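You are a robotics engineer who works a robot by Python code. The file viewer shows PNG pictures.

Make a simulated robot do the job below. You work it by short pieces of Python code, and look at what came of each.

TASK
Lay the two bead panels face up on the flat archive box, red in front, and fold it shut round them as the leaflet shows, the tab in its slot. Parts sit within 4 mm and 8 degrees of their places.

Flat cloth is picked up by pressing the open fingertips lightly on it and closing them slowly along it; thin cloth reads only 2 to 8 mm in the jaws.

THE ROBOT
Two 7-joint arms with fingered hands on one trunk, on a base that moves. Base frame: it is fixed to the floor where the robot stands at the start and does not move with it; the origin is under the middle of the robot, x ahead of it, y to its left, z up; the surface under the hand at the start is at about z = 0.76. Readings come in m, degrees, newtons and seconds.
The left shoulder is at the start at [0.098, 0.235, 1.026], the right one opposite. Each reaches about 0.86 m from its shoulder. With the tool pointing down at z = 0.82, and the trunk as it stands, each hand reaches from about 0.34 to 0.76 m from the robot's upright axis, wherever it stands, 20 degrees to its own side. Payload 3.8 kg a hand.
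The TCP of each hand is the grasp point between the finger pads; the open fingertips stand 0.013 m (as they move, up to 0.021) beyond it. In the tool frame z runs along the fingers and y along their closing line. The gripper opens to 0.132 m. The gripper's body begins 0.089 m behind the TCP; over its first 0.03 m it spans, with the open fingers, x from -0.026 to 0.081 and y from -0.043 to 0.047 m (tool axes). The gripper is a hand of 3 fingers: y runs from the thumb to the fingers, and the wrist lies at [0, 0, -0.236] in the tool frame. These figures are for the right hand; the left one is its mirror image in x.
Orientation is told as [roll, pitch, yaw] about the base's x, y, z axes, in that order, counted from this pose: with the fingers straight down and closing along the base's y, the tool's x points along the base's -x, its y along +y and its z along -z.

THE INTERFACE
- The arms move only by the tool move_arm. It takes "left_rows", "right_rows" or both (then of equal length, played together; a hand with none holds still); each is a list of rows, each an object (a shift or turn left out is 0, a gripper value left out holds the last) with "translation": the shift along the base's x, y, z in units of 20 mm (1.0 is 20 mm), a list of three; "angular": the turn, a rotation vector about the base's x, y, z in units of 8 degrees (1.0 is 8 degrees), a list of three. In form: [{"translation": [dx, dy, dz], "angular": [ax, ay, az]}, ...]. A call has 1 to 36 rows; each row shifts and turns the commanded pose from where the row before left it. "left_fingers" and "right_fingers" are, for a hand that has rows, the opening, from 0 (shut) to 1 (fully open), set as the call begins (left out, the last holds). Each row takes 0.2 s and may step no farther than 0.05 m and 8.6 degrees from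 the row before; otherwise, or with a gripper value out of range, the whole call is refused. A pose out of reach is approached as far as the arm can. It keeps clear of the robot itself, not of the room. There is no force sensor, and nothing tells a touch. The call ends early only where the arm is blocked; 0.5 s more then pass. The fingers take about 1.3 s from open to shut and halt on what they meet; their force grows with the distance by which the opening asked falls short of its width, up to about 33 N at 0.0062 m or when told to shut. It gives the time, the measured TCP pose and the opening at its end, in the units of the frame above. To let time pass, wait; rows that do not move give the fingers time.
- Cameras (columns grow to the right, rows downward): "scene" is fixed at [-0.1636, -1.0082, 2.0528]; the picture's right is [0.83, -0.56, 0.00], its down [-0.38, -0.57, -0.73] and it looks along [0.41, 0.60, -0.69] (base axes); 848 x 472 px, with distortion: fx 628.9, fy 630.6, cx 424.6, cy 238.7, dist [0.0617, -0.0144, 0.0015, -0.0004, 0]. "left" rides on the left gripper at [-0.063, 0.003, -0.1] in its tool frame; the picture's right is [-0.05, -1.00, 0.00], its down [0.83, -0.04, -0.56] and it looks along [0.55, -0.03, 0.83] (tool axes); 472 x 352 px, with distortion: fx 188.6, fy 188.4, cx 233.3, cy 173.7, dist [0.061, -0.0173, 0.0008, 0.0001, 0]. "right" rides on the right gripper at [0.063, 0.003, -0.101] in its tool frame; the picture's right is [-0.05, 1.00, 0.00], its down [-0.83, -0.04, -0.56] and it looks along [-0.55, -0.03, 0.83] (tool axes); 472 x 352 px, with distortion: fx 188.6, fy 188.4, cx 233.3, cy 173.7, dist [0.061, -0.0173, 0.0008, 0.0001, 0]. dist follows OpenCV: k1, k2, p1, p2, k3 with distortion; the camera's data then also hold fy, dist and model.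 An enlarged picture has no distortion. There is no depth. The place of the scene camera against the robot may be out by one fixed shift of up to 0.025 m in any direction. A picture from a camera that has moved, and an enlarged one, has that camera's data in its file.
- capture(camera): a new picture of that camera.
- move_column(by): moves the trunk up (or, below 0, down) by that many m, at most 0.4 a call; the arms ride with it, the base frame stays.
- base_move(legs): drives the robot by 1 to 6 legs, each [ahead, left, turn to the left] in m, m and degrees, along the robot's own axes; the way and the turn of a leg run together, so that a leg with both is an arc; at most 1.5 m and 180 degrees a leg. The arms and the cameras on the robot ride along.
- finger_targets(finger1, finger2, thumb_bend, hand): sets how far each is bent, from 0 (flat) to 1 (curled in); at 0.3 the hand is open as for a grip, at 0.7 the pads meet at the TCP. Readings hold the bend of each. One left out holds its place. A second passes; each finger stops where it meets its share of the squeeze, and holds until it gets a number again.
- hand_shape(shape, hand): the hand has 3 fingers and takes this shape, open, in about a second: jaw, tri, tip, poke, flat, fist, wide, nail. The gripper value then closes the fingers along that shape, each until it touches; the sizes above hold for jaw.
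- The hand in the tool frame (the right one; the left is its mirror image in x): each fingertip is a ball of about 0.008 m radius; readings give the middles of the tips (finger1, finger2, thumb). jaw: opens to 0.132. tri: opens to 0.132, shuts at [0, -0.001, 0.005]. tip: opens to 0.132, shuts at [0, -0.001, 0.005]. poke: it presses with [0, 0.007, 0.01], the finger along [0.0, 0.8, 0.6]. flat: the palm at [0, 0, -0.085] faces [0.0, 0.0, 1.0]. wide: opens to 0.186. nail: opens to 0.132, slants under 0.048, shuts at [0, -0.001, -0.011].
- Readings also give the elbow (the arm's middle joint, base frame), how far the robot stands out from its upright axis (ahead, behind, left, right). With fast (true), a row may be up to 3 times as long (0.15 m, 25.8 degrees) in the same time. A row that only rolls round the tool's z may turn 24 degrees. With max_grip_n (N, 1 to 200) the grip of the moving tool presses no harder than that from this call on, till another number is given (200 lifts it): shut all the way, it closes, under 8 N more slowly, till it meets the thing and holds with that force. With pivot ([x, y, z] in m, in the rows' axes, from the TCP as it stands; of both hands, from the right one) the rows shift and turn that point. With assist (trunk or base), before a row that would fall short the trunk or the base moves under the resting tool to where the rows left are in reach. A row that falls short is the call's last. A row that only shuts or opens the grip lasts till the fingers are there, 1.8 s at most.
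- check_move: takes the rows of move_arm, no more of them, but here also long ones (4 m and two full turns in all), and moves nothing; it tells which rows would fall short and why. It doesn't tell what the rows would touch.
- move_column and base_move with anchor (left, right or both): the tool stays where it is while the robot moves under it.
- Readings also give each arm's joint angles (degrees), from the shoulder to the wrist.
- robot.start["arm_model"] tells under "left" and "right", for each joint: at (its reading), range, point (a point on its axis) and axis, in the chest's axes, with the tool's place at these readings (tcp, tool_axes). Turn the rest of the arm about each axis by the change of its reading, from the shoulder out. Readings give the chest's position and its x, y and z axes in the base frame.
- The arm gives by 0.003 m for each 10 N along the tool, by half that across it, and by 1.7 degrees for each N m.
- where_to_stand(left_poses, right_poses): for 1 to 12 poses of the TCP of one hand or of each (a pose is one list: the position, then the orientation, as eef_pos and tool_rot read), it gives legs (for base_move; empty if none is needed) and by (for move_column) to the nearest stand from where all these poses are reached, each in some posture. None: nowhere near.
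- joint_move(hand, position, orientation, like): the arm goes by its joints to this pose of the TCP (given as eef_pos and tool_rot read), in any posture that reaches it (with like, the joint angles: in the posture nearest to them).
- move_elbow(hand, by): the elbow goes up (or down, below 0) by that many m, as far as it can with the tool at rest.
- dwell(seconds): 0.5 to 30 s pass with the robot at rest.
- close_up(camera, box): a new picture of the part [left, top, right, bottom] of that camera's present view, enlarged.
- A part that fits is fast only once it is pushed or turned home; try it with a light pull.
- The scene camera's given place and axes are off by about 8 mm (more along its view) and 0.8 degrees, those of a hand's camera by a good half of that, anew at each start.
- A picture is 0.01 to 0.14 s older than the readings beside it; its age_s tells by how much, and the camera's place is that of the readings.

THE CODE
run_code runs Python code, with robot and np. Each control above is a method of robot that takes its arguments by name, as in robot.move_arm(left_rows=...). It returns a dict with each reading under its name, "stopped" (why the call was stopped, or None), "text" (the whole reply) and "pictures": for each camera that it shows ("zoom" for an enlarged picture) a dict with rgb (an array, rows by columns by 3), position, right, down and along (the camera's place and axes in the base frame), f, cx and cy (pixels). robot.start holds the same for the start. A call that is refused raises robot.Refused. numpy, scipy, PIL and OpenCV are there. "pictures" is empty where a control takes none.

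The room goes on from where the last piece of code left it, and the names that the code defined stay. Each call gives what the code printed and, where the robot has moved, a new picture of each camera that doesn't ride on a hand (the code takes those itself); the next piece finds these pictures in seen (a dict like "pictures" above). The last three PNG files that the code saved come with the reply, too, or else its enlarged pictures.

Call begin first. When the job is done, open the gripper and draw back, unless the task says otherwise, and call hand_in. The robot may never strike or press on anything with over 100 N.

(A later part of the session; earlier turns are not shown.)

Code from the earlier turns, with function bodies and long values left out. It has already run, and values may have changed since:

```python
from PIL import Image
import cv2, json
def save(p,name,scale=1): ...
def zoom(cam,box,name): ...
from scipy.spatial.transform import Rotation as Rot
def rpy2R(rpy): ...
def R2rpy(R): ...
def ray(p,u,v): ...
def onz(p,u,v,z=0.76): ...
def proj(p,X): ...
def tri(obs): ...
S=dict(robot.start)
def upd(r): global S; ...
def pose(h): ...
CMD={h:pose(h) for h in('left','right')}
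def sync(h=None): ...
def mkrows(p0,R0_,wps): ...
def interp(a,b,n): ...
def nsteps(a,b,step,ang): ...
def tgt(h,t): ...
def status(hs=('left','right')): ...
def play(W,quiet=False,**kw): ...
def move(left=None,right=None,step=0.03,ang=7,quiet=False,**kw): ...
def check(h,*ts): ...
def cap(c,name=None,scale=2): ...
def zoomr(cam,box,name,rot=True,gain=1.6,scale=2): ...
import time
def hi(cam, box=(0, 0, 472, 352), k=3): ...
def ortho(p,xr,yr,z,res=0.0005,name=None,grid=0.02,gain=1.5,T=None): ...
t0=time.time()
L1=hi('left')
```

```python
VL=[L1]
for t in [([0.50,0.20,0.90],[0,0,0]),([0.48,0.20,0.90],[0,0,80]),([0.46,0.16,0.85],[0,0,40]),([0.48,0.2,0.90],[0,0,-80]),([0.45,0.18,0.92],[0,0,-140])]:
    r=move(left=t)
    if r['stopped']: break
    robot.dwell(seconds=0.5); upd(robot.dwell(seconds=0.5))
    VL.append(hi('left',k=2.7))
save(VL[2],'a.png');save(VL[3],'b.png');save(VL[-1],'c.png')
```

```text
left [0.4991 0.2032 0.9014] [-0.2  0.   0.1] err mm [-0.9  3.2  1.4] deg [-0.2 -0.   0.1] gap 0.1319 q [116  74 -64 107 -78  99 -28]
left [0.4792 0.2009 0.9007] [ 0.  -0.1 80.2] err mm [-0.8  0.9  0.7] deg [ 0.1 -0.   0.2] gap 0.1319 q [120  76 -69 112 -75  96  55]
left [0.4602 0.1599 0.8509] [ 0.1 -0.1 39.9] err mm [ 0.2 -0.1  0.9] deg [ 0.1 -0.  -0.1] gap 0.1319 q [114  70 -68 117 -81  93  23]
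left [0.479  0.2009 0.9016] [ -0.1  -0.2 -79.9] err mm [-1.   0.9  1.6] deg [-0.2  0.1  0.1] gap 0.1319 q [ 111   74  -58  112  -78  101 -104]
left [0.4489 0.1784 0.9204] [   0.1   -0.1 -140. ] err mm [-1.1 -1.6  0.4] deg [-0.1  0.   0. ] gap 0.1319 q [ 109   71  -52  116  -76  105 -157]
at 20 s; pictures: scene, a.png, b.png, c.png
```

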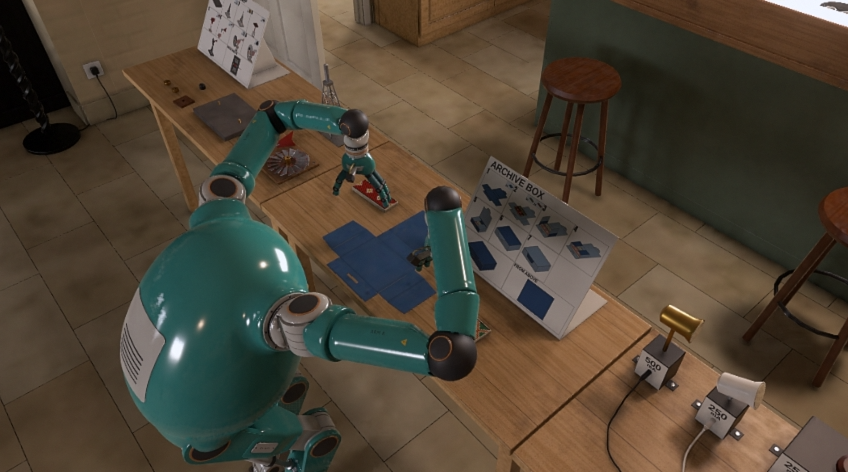

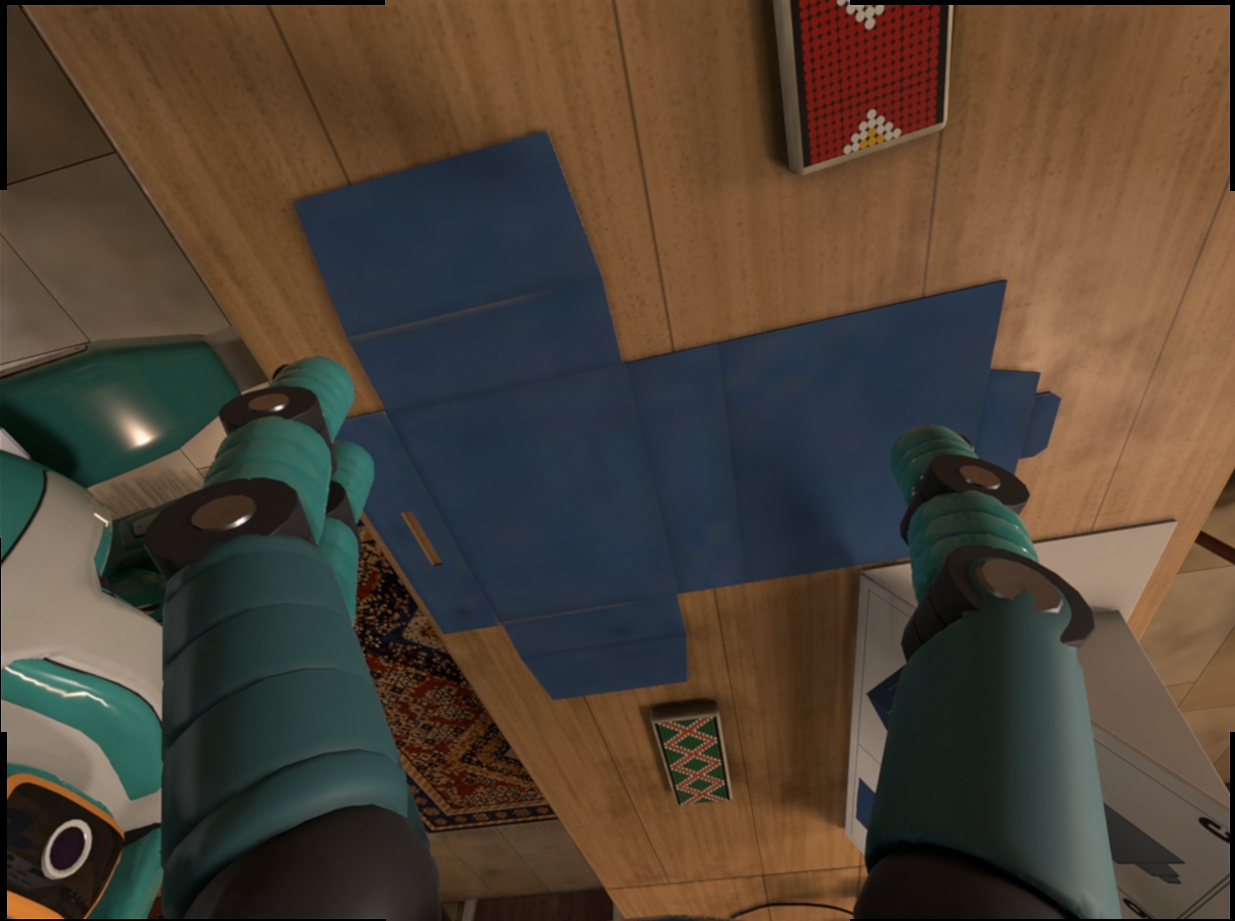

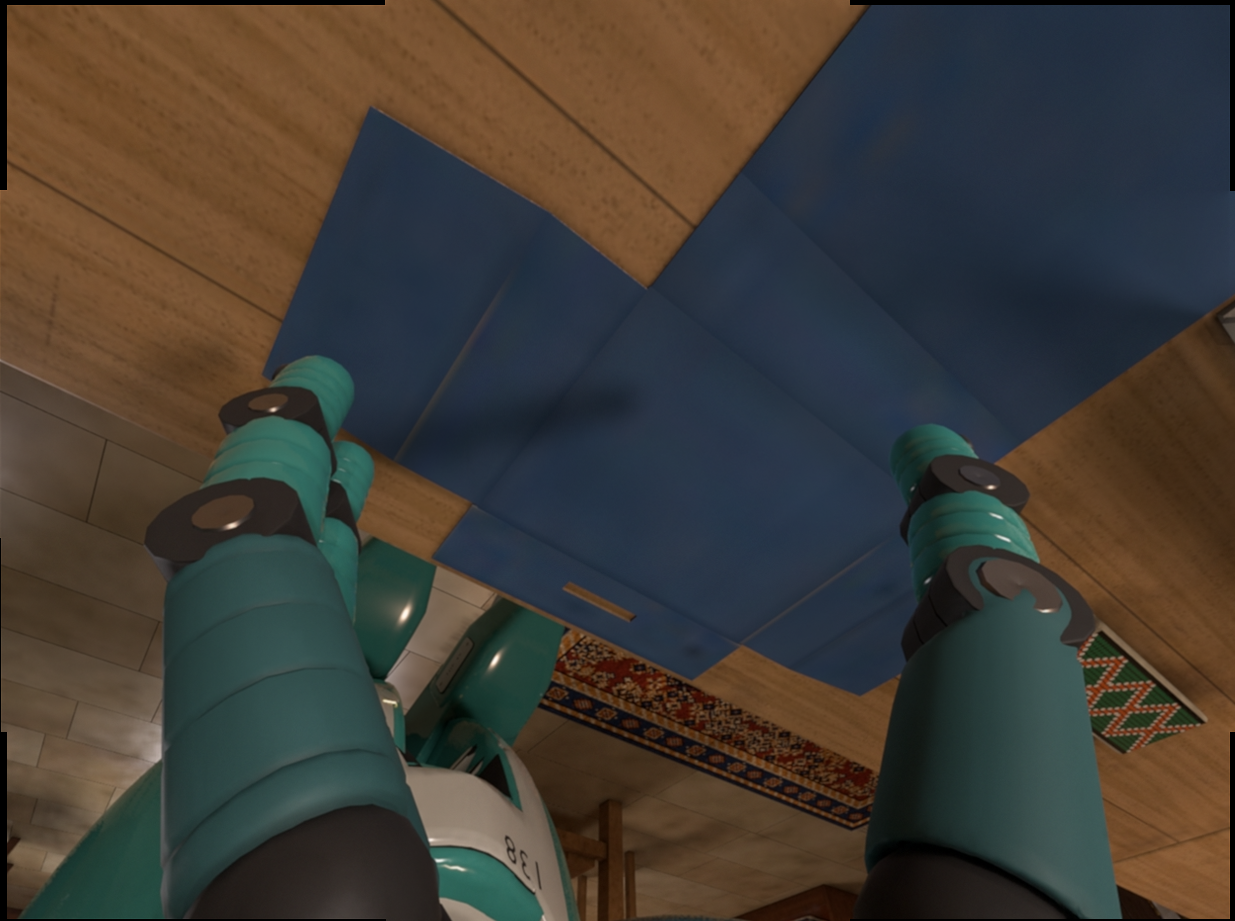

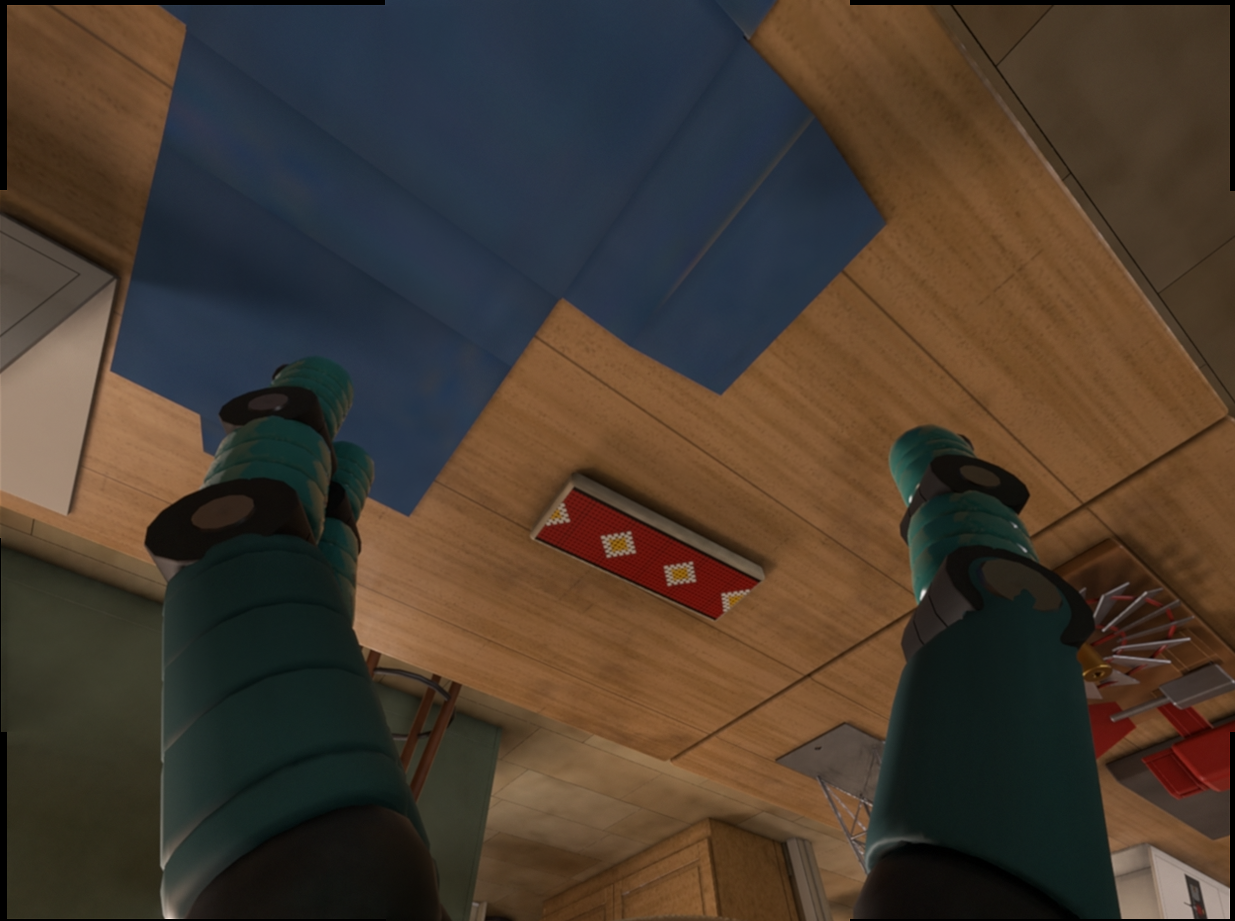

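```python
move(left=([0.45,0.33,0.95],[0,0,0]))
VR=[]
for t in [([0.42,-0.05,0.93],[0,0,0]),([0.45,-0.05,0.90],[0,0,80]),([0.45,0.0,0.86],[0,0,130]),([0.46,-0.05,0.90],[0,0,-80]),([0.42,-0.10,0.86],[0,0,-30]),([0.42,-0.15,0.92],[0,0,30])]:
    r=move(right=t)
    if r['stopped']: break
    upd(robot.dwell(seconds=1))
    VR.append(hi('right',k=2.7))
save(VR[0],'a.png');save(VR[2],'b.png');save(VR[3],'c.png')
```

```text
left [0.4495 0.3304 0.9494] [0.2 0.1 0.2] err mm [-0.5  0.4 -0.6] deg [0.2 0.1 0.2] gap 0.1319 q [110  96 -56 112 -71 104 -43]
right [ 0.419  -0.0506  0.9298] [-0.1 -0.2  0.1] err mm [-1.  -0.6 -0.2] deg [-0.1 -0.2  0.1] gap 0.1321 q [ 126   53  -65  113  107 -100    1]
right [ 0.4497 -0.0495  0.8998] [ 0.1 -0.2 80.1] err mm [-0.3  0.5 -0.2] deg [0.2 0.1 0.1] gap 0.1321 q [ 120   51  -64  109  101 -100  -84]
right [0.452  0.0003 0.8599] [  0.2  -0.2 129.9] err mm [ 2.   0.3 -0.1] deg [ 0.   0.3 -0.1] gap 0.1321 q [ 117   42  -65  104   95  -99 -131]
right [ 0.4529 -0.0153  0.8721] [ -0.3   0.  170.8] err mm [ -7.1  34.7 -27.9] deg [   0.2    0.2 -109.2] gap 0.1321 q [ 112   41  -55  105   91 -107 -172]
right [ 0.4531 -0.0152  0.8718] [ -0.1  -0.1 170.6] err mm [33.1 84.8 11.8] deg [  -0.1    0.2 -159.4] gap 0.1321 q [ 112   41  -55  105   91 -107 -172]
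right [ 0.4531 -0.0153  0.8718] [ -0.1  -0.1 170.6] err mm [ 33.1 134.7 -48.2] deg [  0.2  -0.1 140.6] gap 0.1321 q [ 112   41  -55  105   91 -107 -172]
at 40 s; pictures: scene, a.png, b.png, c.png
```

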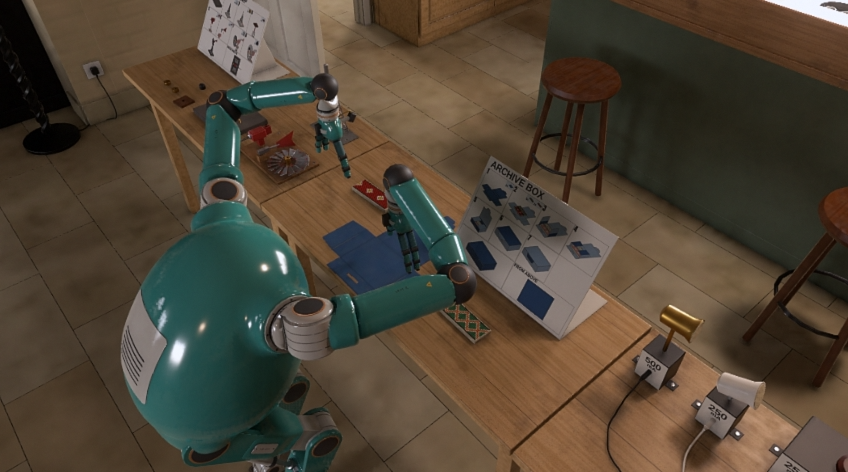

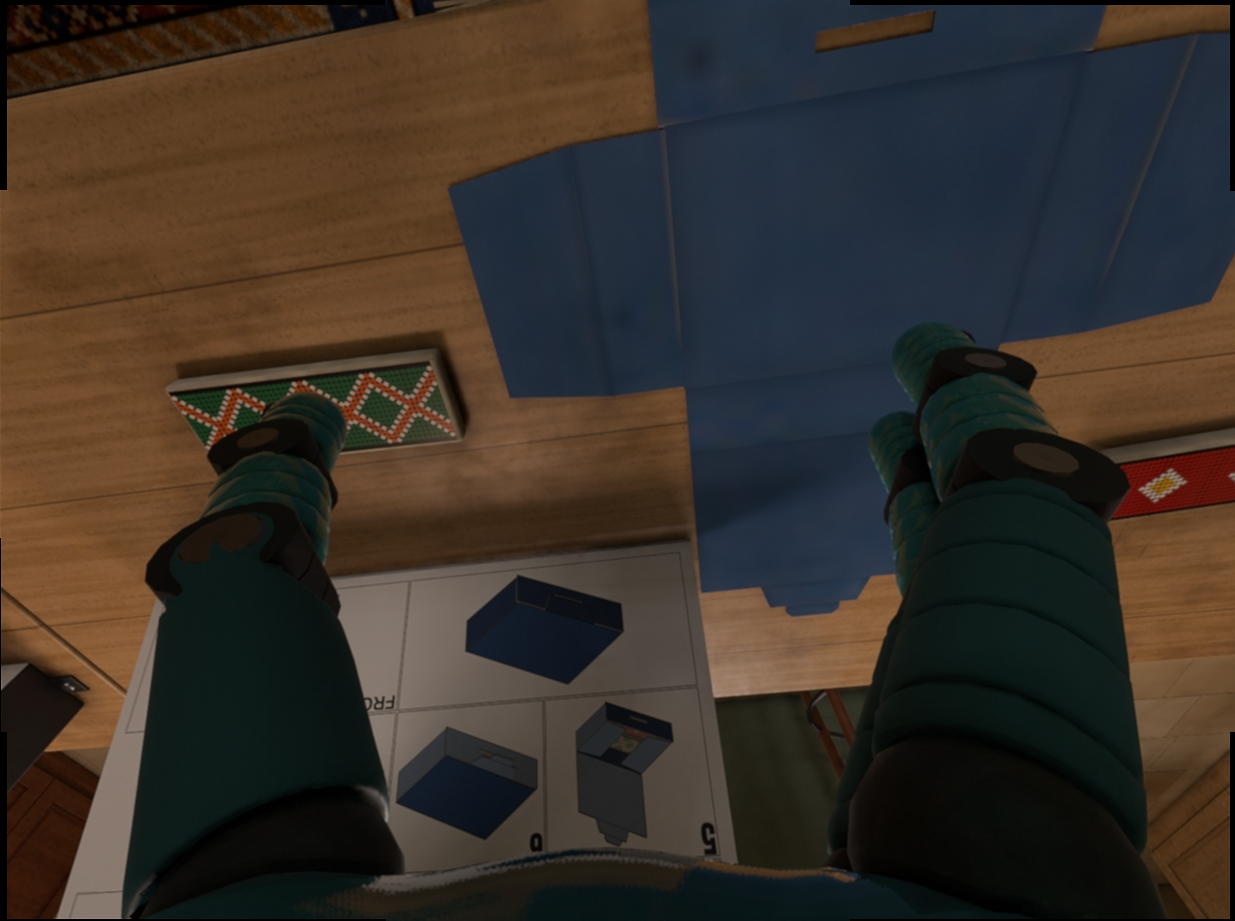

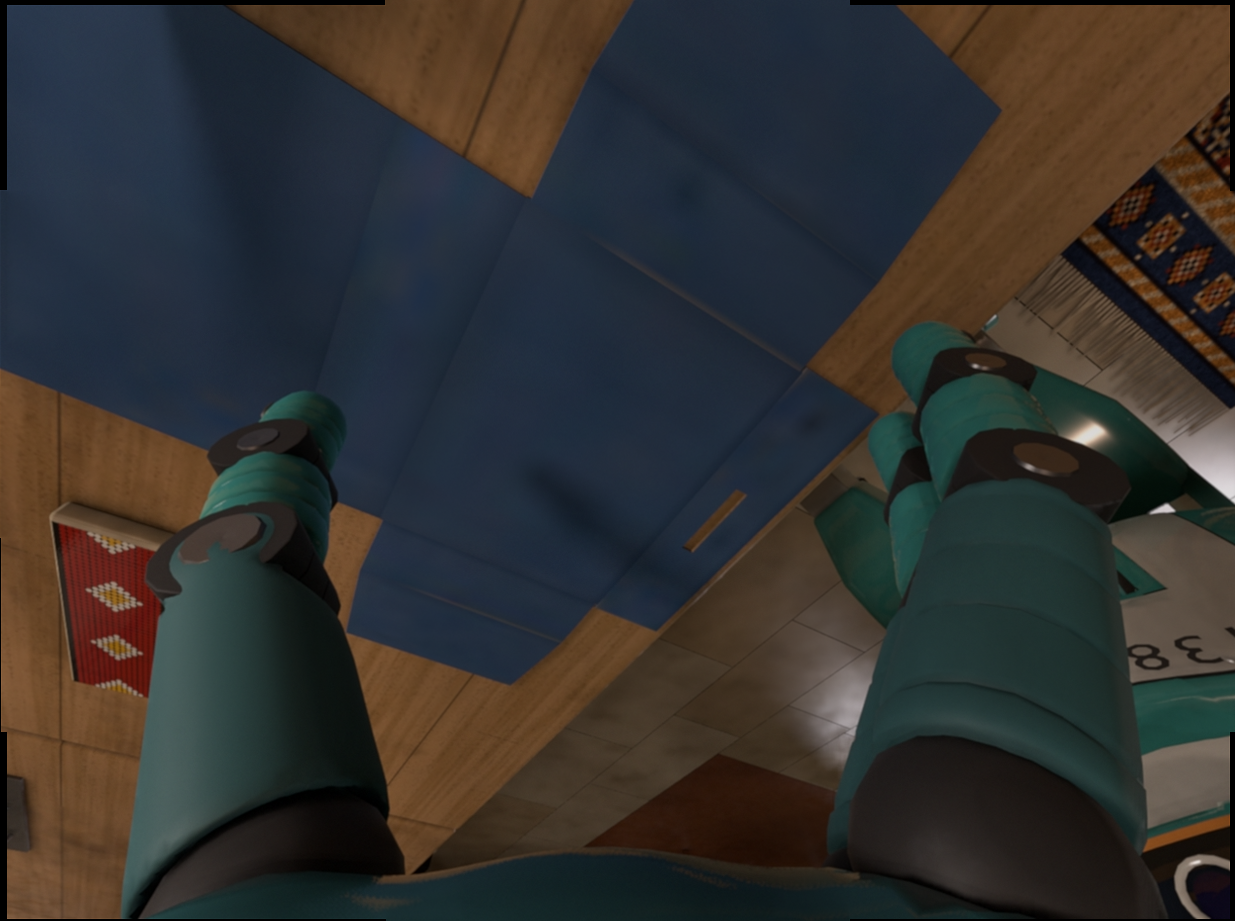

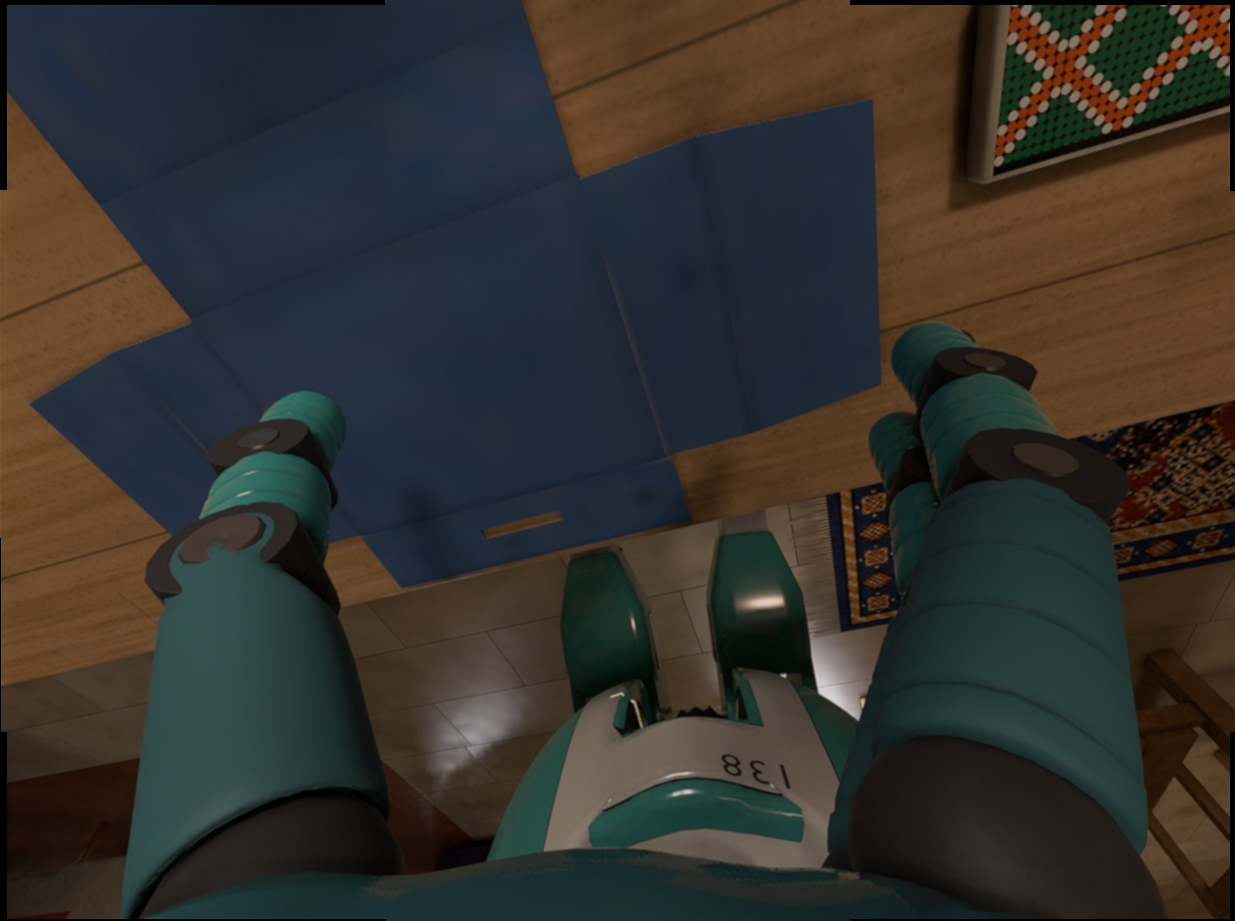

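```python
print(r['text'][:600])
VR=VR[:4]
class Short(Exception): pass
def play(W,quiet=False,tol=0.012,**kw):
    n=len(next(iter(W.values())))
    for i in range(0,n,36):
        a={h+'_rows':mkrows(*CMD[h],w[i:i+36]) for h,w in W.items()}
        r=upd(robot.move_arm(**a,**kw))
        for h,w in W.items(): CMD[h]=w[i:i+36][-1]
        bad=any(np.linalg.norm(pose(h)[0]-CMD[h][0])>tol or Rot.from_matrix(pose(h)[1]@CMD[h][1].T).magnitude()>np.radians(4) for h in W)
        head=r['text'].split('t: ')[0]
        if r['stopped'] or bad or 'short' in r['text']:
            print('STOPPED',r['stopped']); print([l for l in r['text'].split('\n') if not any(l.startswith(k) for k in S if k!='t')]); status(W.keys())
            for h in W: sync(h)
            raise Short()
    if not quiet: status(W.keys())
    return r
sync('right')
move(right=([0.45,-0.05,0.90],[0,0,60]))
for t in [([0.46,-0.05,0.90],[0,0,-80]),([0.42,-0.10,0.86],[0,0,-30]),([0.42,-0.15,0.92],[0,0,30])]:
    r=move(right=t)
    upd(robot.dwell(seconds=1))
    VR.append(hi('right',k=2.7))
save(VR[4],'a.png')
```

```text
t: 39.0
left_eef_pos: [0.4502, 0.331, 0.9493]
left_tool_rot: [0.1, 0.0, -0.1]
left_finger_gap: 0.1319
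left_shape: jaw
left_bend: [0.3, 0.3, 0.3]
left_fingertips: [[-0.0122, 0.0743, 0.005], [0.0125, 0.0748, 0.0048], [-0.0005, -0.0757, 0.0038]]
left_joint angles: [111.1, 96.0, -55.8, 111.6, -70.7, 104.1, -43.5]
left_elbow: [0.2327, 0.5184, 1.1061]
right_eef_pos: [0.4531, -0.0153, 0.8718]
right_tool_rot: [-0.1, -0.1, 170.6]
right_finger_gap: 0.1321
right_shape: jaw
right_bend: [0.3, 0.3, 0.3]
right_fingertips: [[0.0117, 0.0744, 0.0049], [-0.0127, 0.0741, 0.0055], [0.0004, -0.0752, 0.0044]]
right_
right [ 0.4509 -0.0493  0.8979] [ 0.1  0.1 60.4] err mm [ 0.9  0.7 -2.1] deg [-0.   0.1  0.4] gap 0.1321 q [ 120   51  -63  108  100 -101  -64]
right [ 0.4602 -0.0498  0.8988] [ -0.1  -0.1 -80. ] err mm [ 0.2  0.2 -1.2] deg [-0.1  0.1 -0. ] gap 0.1321 q [127  53 -73 106 105 -94  73]
right [ 0.4211 -0.0998  0.8579] [ -0.2  -0.2 -29.5] err mm [ 1.1  0.2 -2.1] deg [-0.3 -0.1  0.5] gap 0.1321 q [119  62 -70 122 100 -92  26]
right [ 0.4202 -0.1508  0.9191] [ 0.2  0.  30.2] err mm [ 0.2 -0.8 -0.9] deg [0.2 0.1 0.2] gap 0.1321 q [ 118   71  -60  122  108 -100  -40]
at 56 s; pictures: scene, a.png
```

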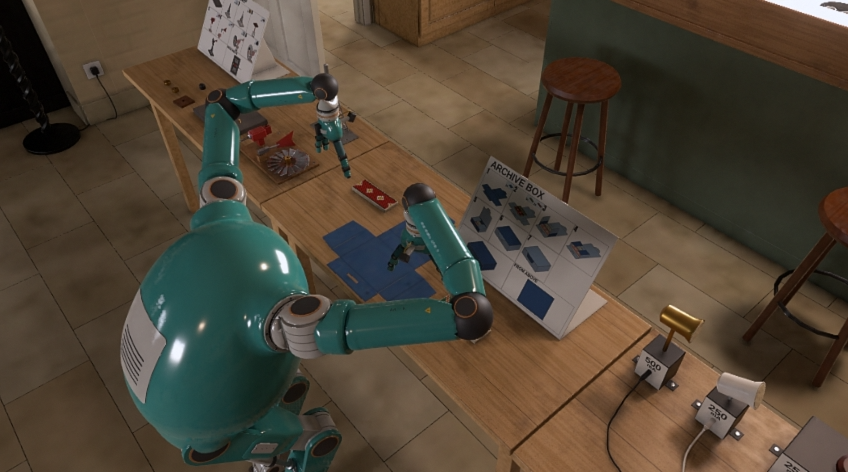

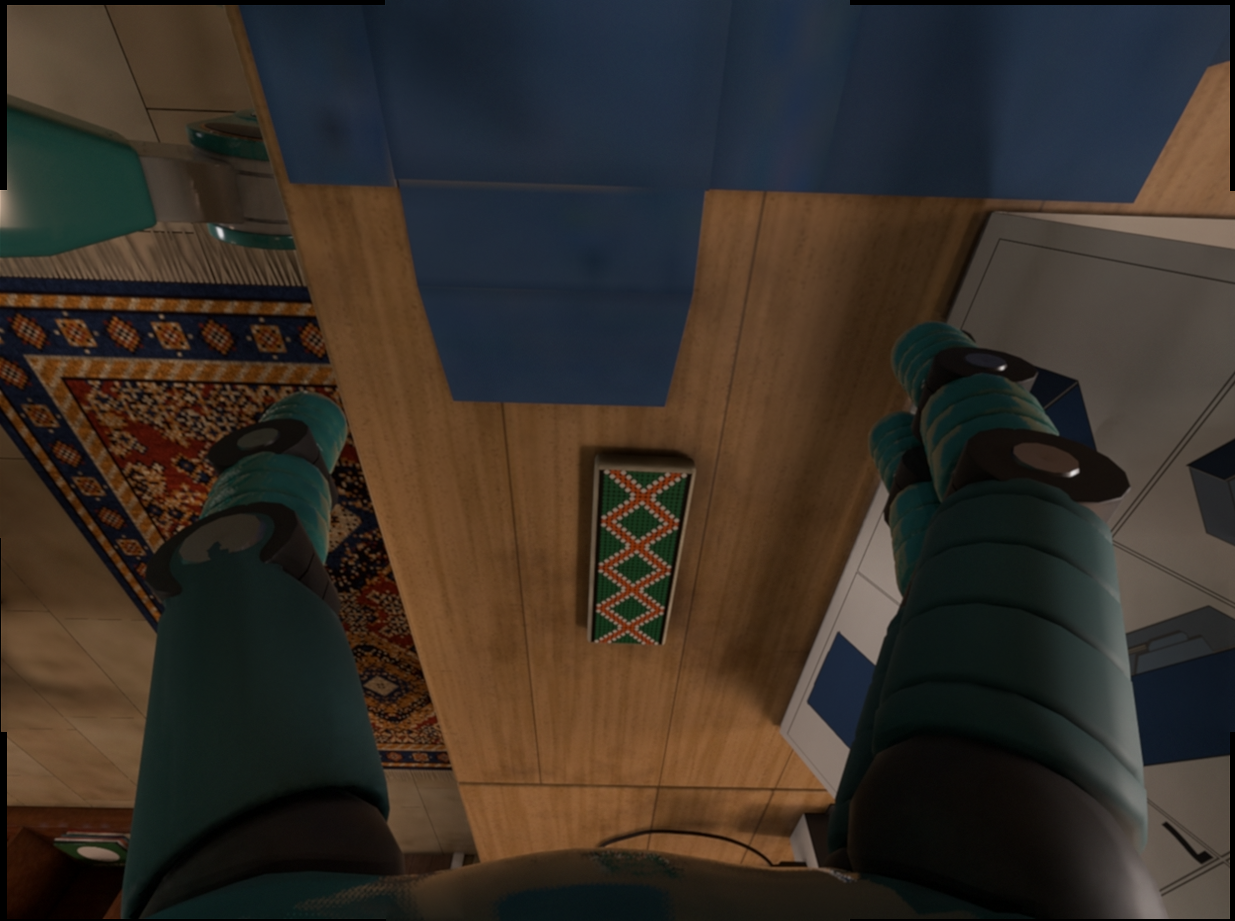

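```python
from scipy.optimize import least_squares
from scipy.ndimage import map_coordinates, gaussian_filter
poly=np.array([(303,143),(322,-34),(366,-29),(370,-70),(383,-124),(494,-116),(495,-58),(491,-14),(669,5),(664,50),(688,61),(682,127),(656,132),(651,177),(473,158),(468,200),(453,259),(342,247),(343,187),(346,147)])/1000
def projp(p,P):
    C=P-p['position']; a=C@p['along']; return np.stack([C@p['right']/a*p['f']+p['cx'],C@p['down']/a*p['f']+p['cy']],-1)
def edgepts(p,A,B,z=0.762,w=0.008,n=14):
    im=gaussian_filter(p['rgb'].astype(float),(0.7,0.7,0))
    d=(B-A)/np.linalg.norm(B-A); nrm=np.array([-d[1],d[0]])
    out=[]
    s=np.linspace(-w,w,161)
    for t in np.linspace(0.15,0.85,n):
        P=np.c_[A+(B-A)*t+s[:,None]*nrm,np.full(len(s),z)]
        if np.any((P-p['position'])@p['along']<0.02): continue
        uv=projp(p,P)
        if uv.min()<8 or uv[:,0].max()>im.shape[1]-9 or uv[:,1].max()>im.shape[0]-9: continue
        c=np.stack([map_coordinates(im[...,k],[uv[:,1],uv[:,0]],order=1) for k in range(3)],1)
        blue=(c[:,2]>c[:,1]*1.12)&(c[:,2]>c[:,0]*1.2); wood=(c[:,0]>c[:,1]*1.2)&(c[:,1]>c[:,2]*1.2)&(c[:,0]>50)
        if not((blue[:15].all() and wood[-15:].all()) or (blue[-15:].all() and wood[:15].all())): continue
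        if (blue|wood).mean()<0.8: continue
        b=c[:,2]-c[:,0]; g=np.abs(np.gradient(b)); i=g.argmax(); lo,hi_=max(0,i-10),min(len(s),i+11)
        gg=np.maximum(g[lo:hi_]-0.3*g[i],0); ii=(gg*np.arange(lo,hi_)).sum()/gg.sum()
        out.append([np.interp(ii,np.arange(len(s)),uv[:,k]) for k in(0,1)])
    return out
V=VL+VR
obs=[]
for vi,p in enumerate(V):
    for e in range(len(poly)):
        for uv in edgepts(p,poly[e],poly[(e+1)%len(poly)]): obs.append((vi,e,*uv))
obs=np.array(obs); print(len(obs),np.bincount(obs[:,0].astype(int)),np.bincount(obs[:,1].astype(int)))
def corr(p,c,d=np.zeros(6)):
    A=np.stack([p['right'],p['down'],p['along']],1)
    q=dict(p); q['position']=p['position']+A@c[:3]+d[:3]
    A=Rot.from_rotvec(d[3:]).as_matrix()@A@Rot.from_rotvec(c[3:]).as_matrix()
    q['right'],q['down'],q['along']=A.T; return q
def bp(p,uv,z):
    uv=np.atleast_2d(uv); d=p['along']+np.outer((uv[:,0]-p['cx'])/p['f'],p['right'])+np.outer((uv[:,1]-p['cy'])/p['f'],p['down'])
    return p['position']+d*((z-p['position'][2])/d[:,2])[:,None]
nP=len(poly)
def res(x):
    cl,cr,z=x[:6],x[6:12],x[12]; P=x[13:13+2*nP].reshape(-1,2); D=x[13+2*nP:].reshape(-1,6); out=[]
    for vi,p in enumerate(V):
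        o=obs[obs[:,0]==vi]; q=corr(p,cl if p['cam']=='left' else cr,D[vi]); X=bp(q,o[:,2:],z)[:,:2]
        e=o[:,1].astype(int); A=P[e];B=P[(e+1)%nP]; d=B-A; d/=np.linalg.norm(d,axis=1)[:,None]
        out.append(((X-A)[:,0]*d[:,1]-(X-A)[:,1]*d[:,0])/0.0005)
    out+=[(D/[.0005,.0005,.0005,.002,.002,.002]).ravel(),cl/[.004,.004,.004,.008,.008,.008],cr/[.004,.004,.004,.008,.008,.008],((P-poly)/0.02).ravel()]
    return np.concatenate(out)
x0=np.r_[np.zeros(12),0.762,poly.ravel(),np.zeros(6*len(V))]
sol=least_squares(res,x0,loss='soft_l1',x_scale=0.001); x=sol.x
print('rms mm',np.sqrt(np.mean(res(x)[:len(obs)]**2))*0.5)
sd=np.sqrt(np.diag(np.linalg.inv(sol.jac.T@sol.jac)))
print(x[:6],x[6:12],x[12]); print(sd[:13]); print(x[13+2*nP:].reshape(-1,6)*1000)
CAL={'left':x[:6],'right':x[6:12]}; ZB=x[12]; PB=x[13:13+2*nP].reshape(-1,2); print(np.round(PB*1000,1))
```

```text
1594 [217 156 103 137  69  51 183 208  61  49  94  71 195] [ 44 104 106 112 113  92  98  84  52  46   7  52  63  79  90  87  91  71
 110  93]
rms mm 0.15892412000110454
[-0.0054 -0.0037 -0.0024 -0.0018  0.0052 -0.0021] [ 0.0008  0.0024  0.0003 -0.0067  0.0036 -0.0101] 0.7607947153040774
[0.0004 0.0007 0.0013 0.0011 0.0015 0.0018 0.0003 0.0008 0.0013 0.0011
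 0.0014 0.0017 0.0014]
[[-0.1092 -0.0302  0.337   0.3375  0.2461  0.4248]
 [ 0.0626  0.1532  0.0625  0.1213  2.0929 -1.1779]
 [-0.0616 -0.1306 -0.2095  0.7784 -1.7739 -1.9879]
 [ 0.1634 -0.0879  0.2896 -0.0731 -0.1225  1.1475]
 [-0.0773 -0.1189  0.0182 -0.1912  0.0818  1.6085]
 [ 0.1693 -0.0722 -0.8541 -0.8428 -0.1013  0.2223]
 [ 0.2662  0.1459  0.6123  0.0495 -0.9152 -1.2127]
 [ 0.0458 -0.2143 -0.614  -1.9232  0.4684  1.2423]
 [-0.0426  0.619  -0.1697  0.0311 -0.2573  1.3723]
 [ 0.0224 -0.2162 -0.1238 -0.4111  0.8121 -0.1112]
 [-0.7191  0.0615  0.5273  0.0442  2.2013 -0.3482]
 [ 0.4185  0.1656 -0.0395  0.5041 -1.3673  0.3618]
 [-0.4816 -0.1206 -0.0277 -0.1569 -0.0489 -0.6369]]
[[ 303.1  147.1]
 [ 322.9  -32.6]
 [ 367.9  -27.5]
 [ 372.4  -68.2]
 [ 386.7 -126.3]
 [ 498.3 -113.9]
 [ 499.7  -53.6]
 [ 494.9  -10.6]
 [ 674.6    9. ]
 [ 669.7   54.7]
 [ 695.1   65.8]
 [ 687.   132.6]
 [ 660.7  137.4]
 [ 655.6  183.1]
 [ 475.7  163.1]
 [ 470.9  206.7]
 [ 456.5  264.9]
 [ 344.8  252.8]
 [ 343.7  192.7]
 [ 348.1  152.2]]
at 56 s; pictures: none, as the robot has not moved
```

```python
def C(p): return corr(p,CAL[p['cam']])
_hi=hi
def H(cam,box=(0,0,472,352),k=2.7): return C(_hi(cam,box,k))
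def Z(cam,box,name=None,scale=2,gain=1.5):
    p=robot.close_up(camera=cam,box=[int(b) for b in box])['pictures']['zoom']; p['cam']=cam
    for k in('position','right','down','along'): p[k]=np.array(p[k])
    if name: save({'rgb':np.clip(p['rgb']*float(gain),0,255).astype(np.uint8)},name,scale if cam!='scene' else 1)
    return C(p) if cam in CAL else p
VC=[corr(p,CAL[p['cam']],d) for p,d in zip(V,x[13+2*nP:].reshape(-1,6))]
a=PB[13]-PB[14]; b=PB[8]-PB[7]; th=np.arctan2(*(a+b)[::-1]); print(np.degrees(th))
BO=(PB[2]+PB[7]+PB[14]+PB[19])/4; BT=th
def Bm(): return np.array([[np.cos(BT),-np.sin(BT),0],[np.sin(BT),np.cos(BT),0],[0,0,1]])
def b2w(P): return np.asarray(P,float)@Bm().T+np.r_[BO,0]
def w2b(P): return (np.asarray(P,float)-np.r_[BO,0])@Bm()
print(BO); print(np.round(w2b(np.c_[PB,np.zeros(nP)])[:,:2]*1000,1))
ortho(VC[0],(-0.125,0.30),(-0.21,0.21),ZB,res=0.0004,name='a.png',T=b2w,gain=2.2)
ortho(VC[2],(0.18,0.30),(-0.1,0.1),ZB,res=0.0002,name='b.png',T=b2w,grid=0.01,gain=2.2)
ortho(VC[9],(-0.12,-0.04),(-0.1,0.1),ZB,res=0.0002,name='c.png',T=b2w,grid=0.01,gain=2.2);
```

```text
6.277361067454902
[0.4217 0.0693]
[[-109.4   90.3]
 [-109.3  -90.5]
 [ -64.   -90.3]
 [ -64.  -131.3]
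 [ -56.1 -190.6]
 [  56.2 -190.5]
 [  64.1 -130.6]
 [  64.   -87.4]
 [ 244.9  -87.6]
 [ 245.   -41.7]
 [ 271.4  -33.4]
 [ 270.7   33.9]
 [ 245.1   41.5]
 [ 245.    87.5]
 [  64.    87.3]
 [  64.   131.2]
 [  56.1  190.6]
 [ -56.3  190.8]
 [ -64.   131.2]
 [ -64.    90.4]]
at 56 s; pictures: a.png, b.png, c.png
```

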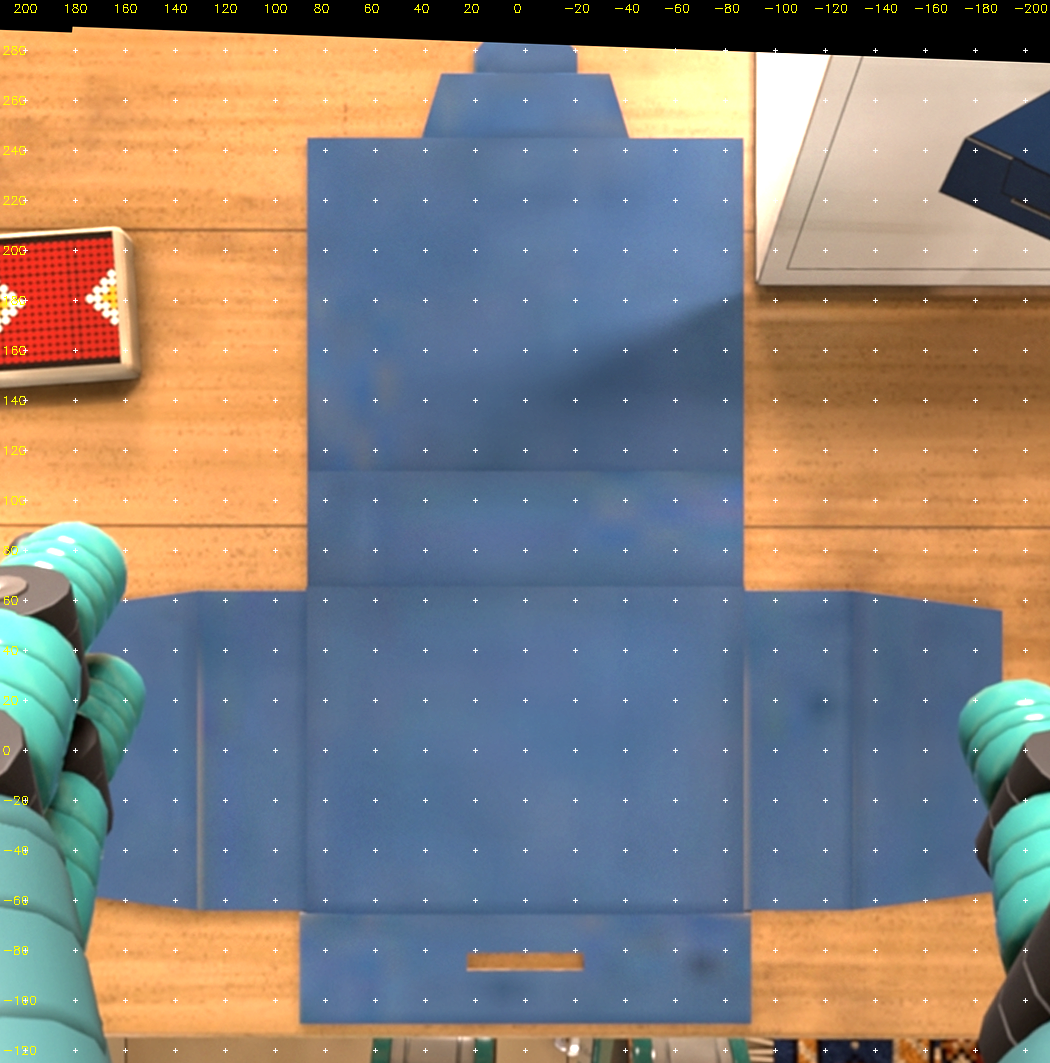

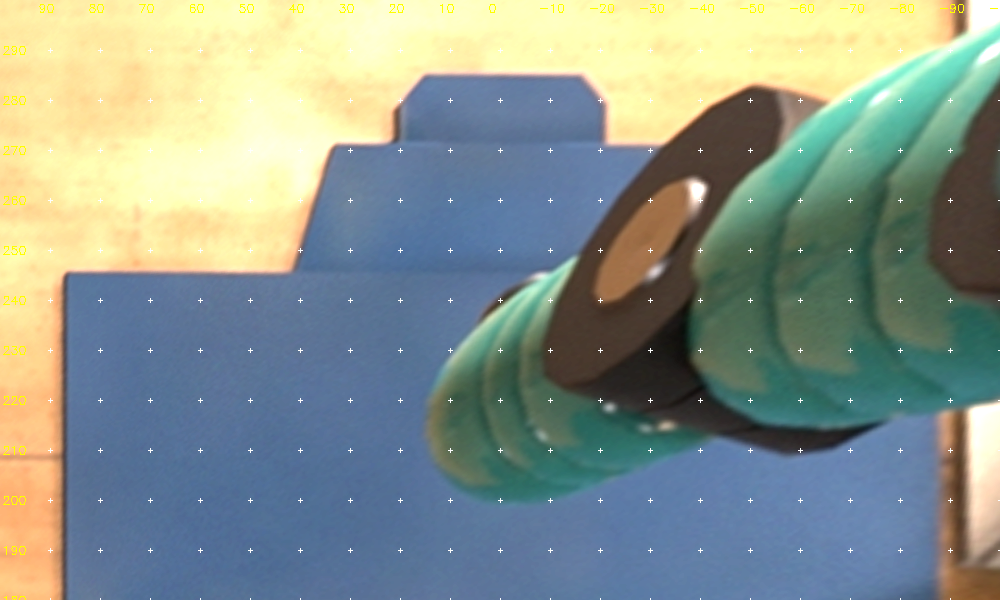

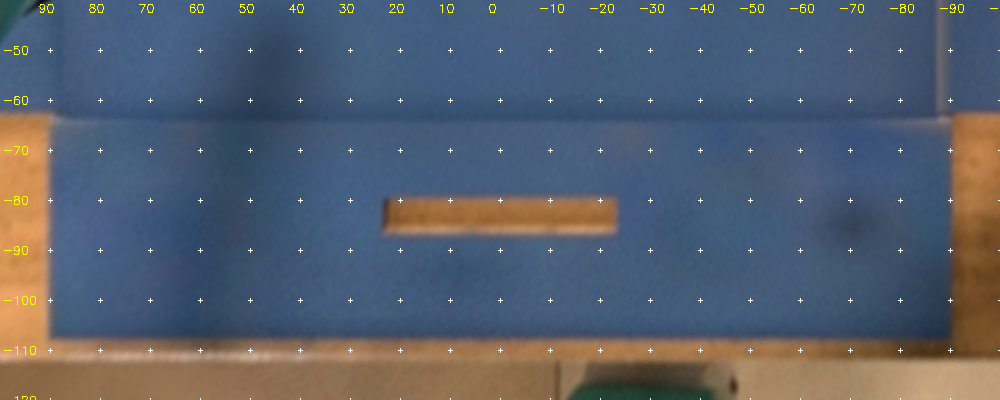

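```python
def multi(views,xr,yr,z,name,res=0.0003,T=None,grid=0.01,gain=1.6,cols=2):
    ims=[]
    for p in views:
        ortho(p,xr,yr,z,res=res,name='t.png',T=T,grid=grid,gain=gain); ims.append(np.array(Image.open('t.png')))
    while len(ims)%cols: ims.append(ims[0]*0)
    Image.fromarray(np.vstack([np.hstack(ims[i:i+cols]) for i in range(0,len(ims),cols)])).save(name)
    import os; os.remove('t.png')
multi([VC[0],VC[5],VC[4],VC[7]],(0.13,0.225),(0.14,0.34),ZB+0.014,'a.png',T=b2w,grid=0.02)
multi([VC[0],VC[10],VC[12],VC[11]],(0.04,0.135),(-0.39,-0.19),ZB+0.014,'b.png',T=b2w,grid=0.02)
```

```text
at 56 s; pictures: a.png, b.png
```

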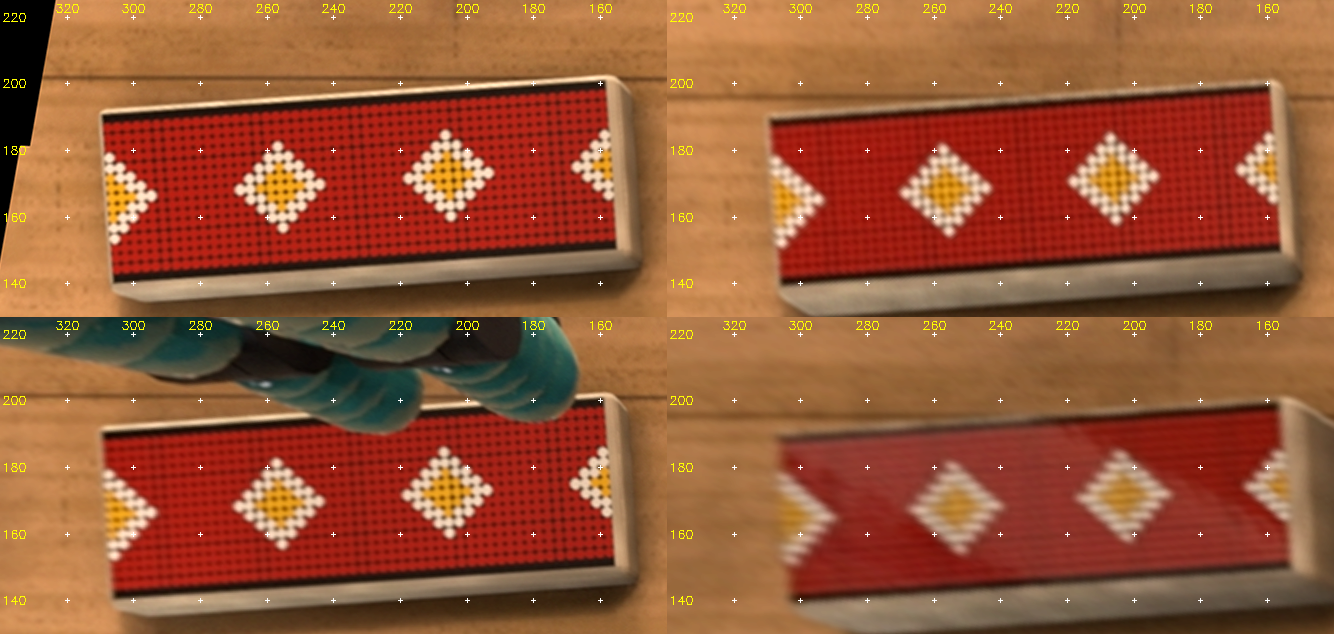

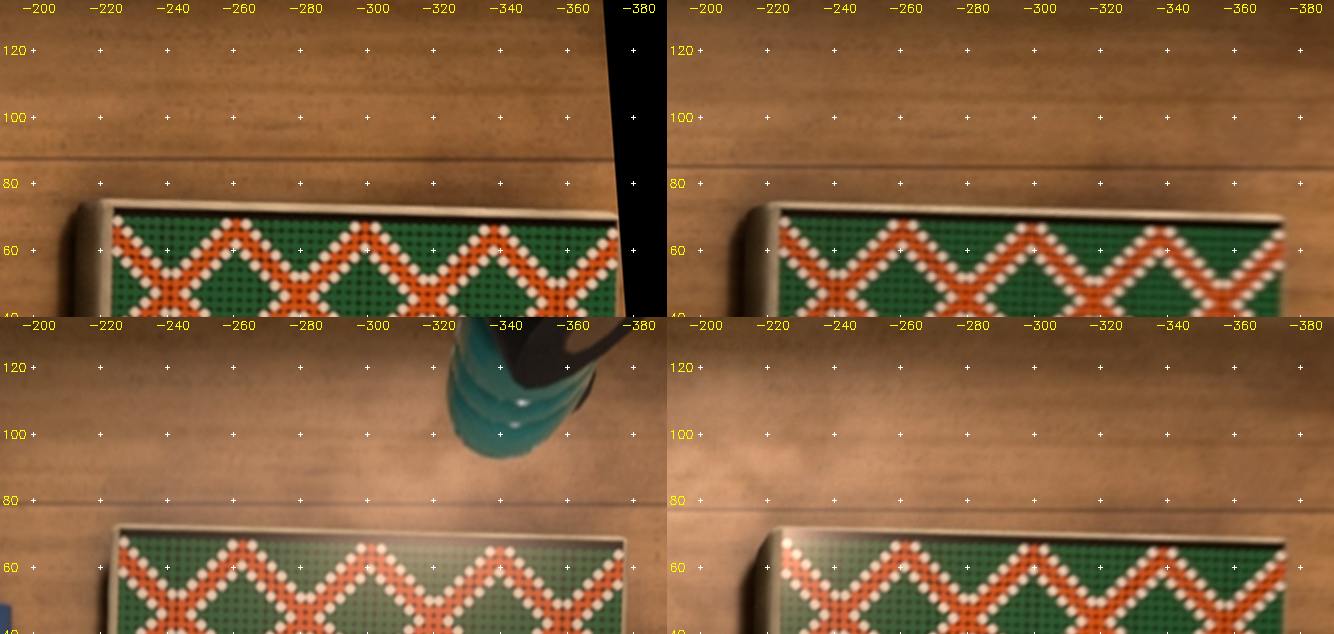

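```python
move(right=([0.56,-0.17,0.99],[0,-35,0]))
pr=cap('right','a.png')
```

```text
right [ 0.5612 -0.1712  0.9902] [  0.  -34.8   0.2] err mm [ 1.2 -1.2  0.2] deg [-0.   0.2  0.2] gap 0.1321 q [123  75 -61 119  78 -92 -18]
at 57 s; pictures: scene, a.png
```

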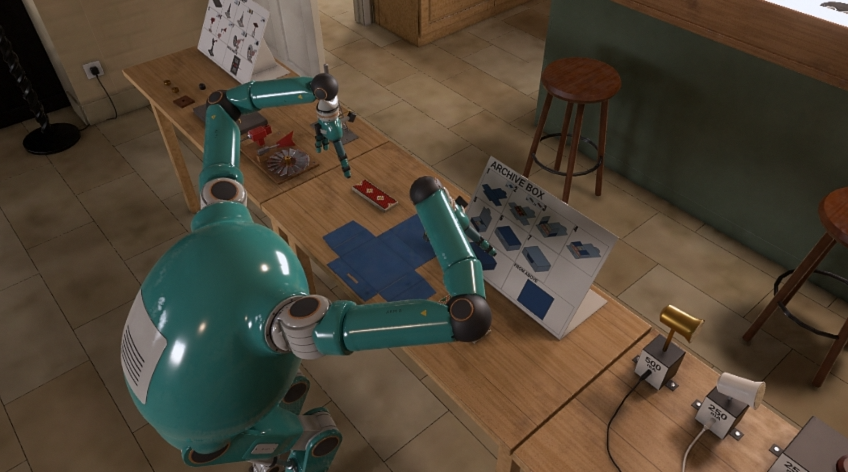

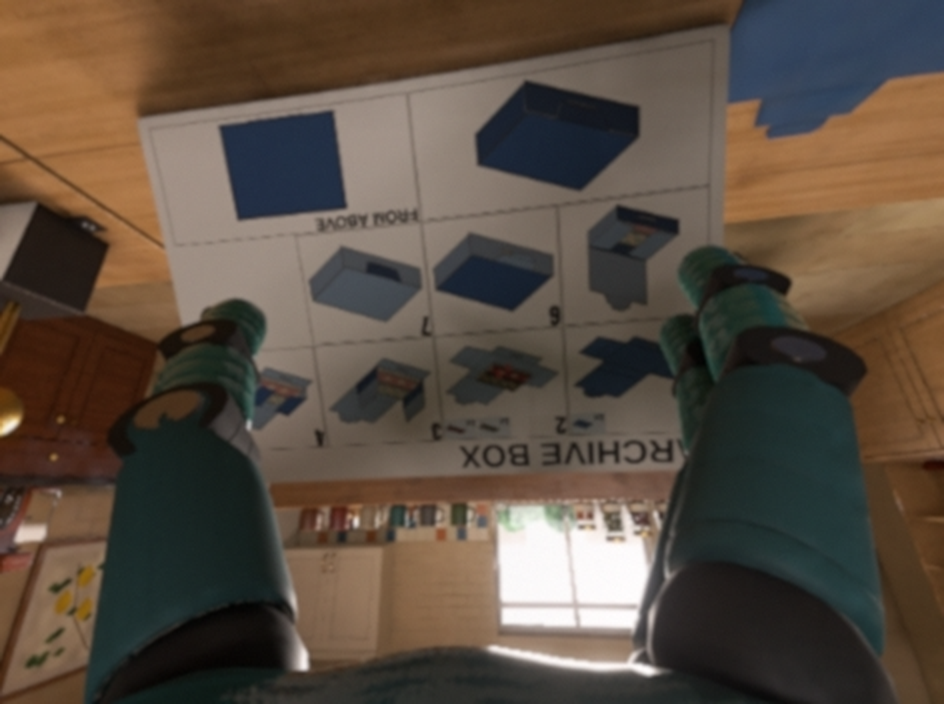

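```python
zoomr('right',[160,172,220,217],'a.png',gain=2.2,scale=3)
zoomr('right',[220,165,280,210],'b.png',gain=2.2,scale=3);
```

```text
at 57 s; pictures: a.png, b.png
```

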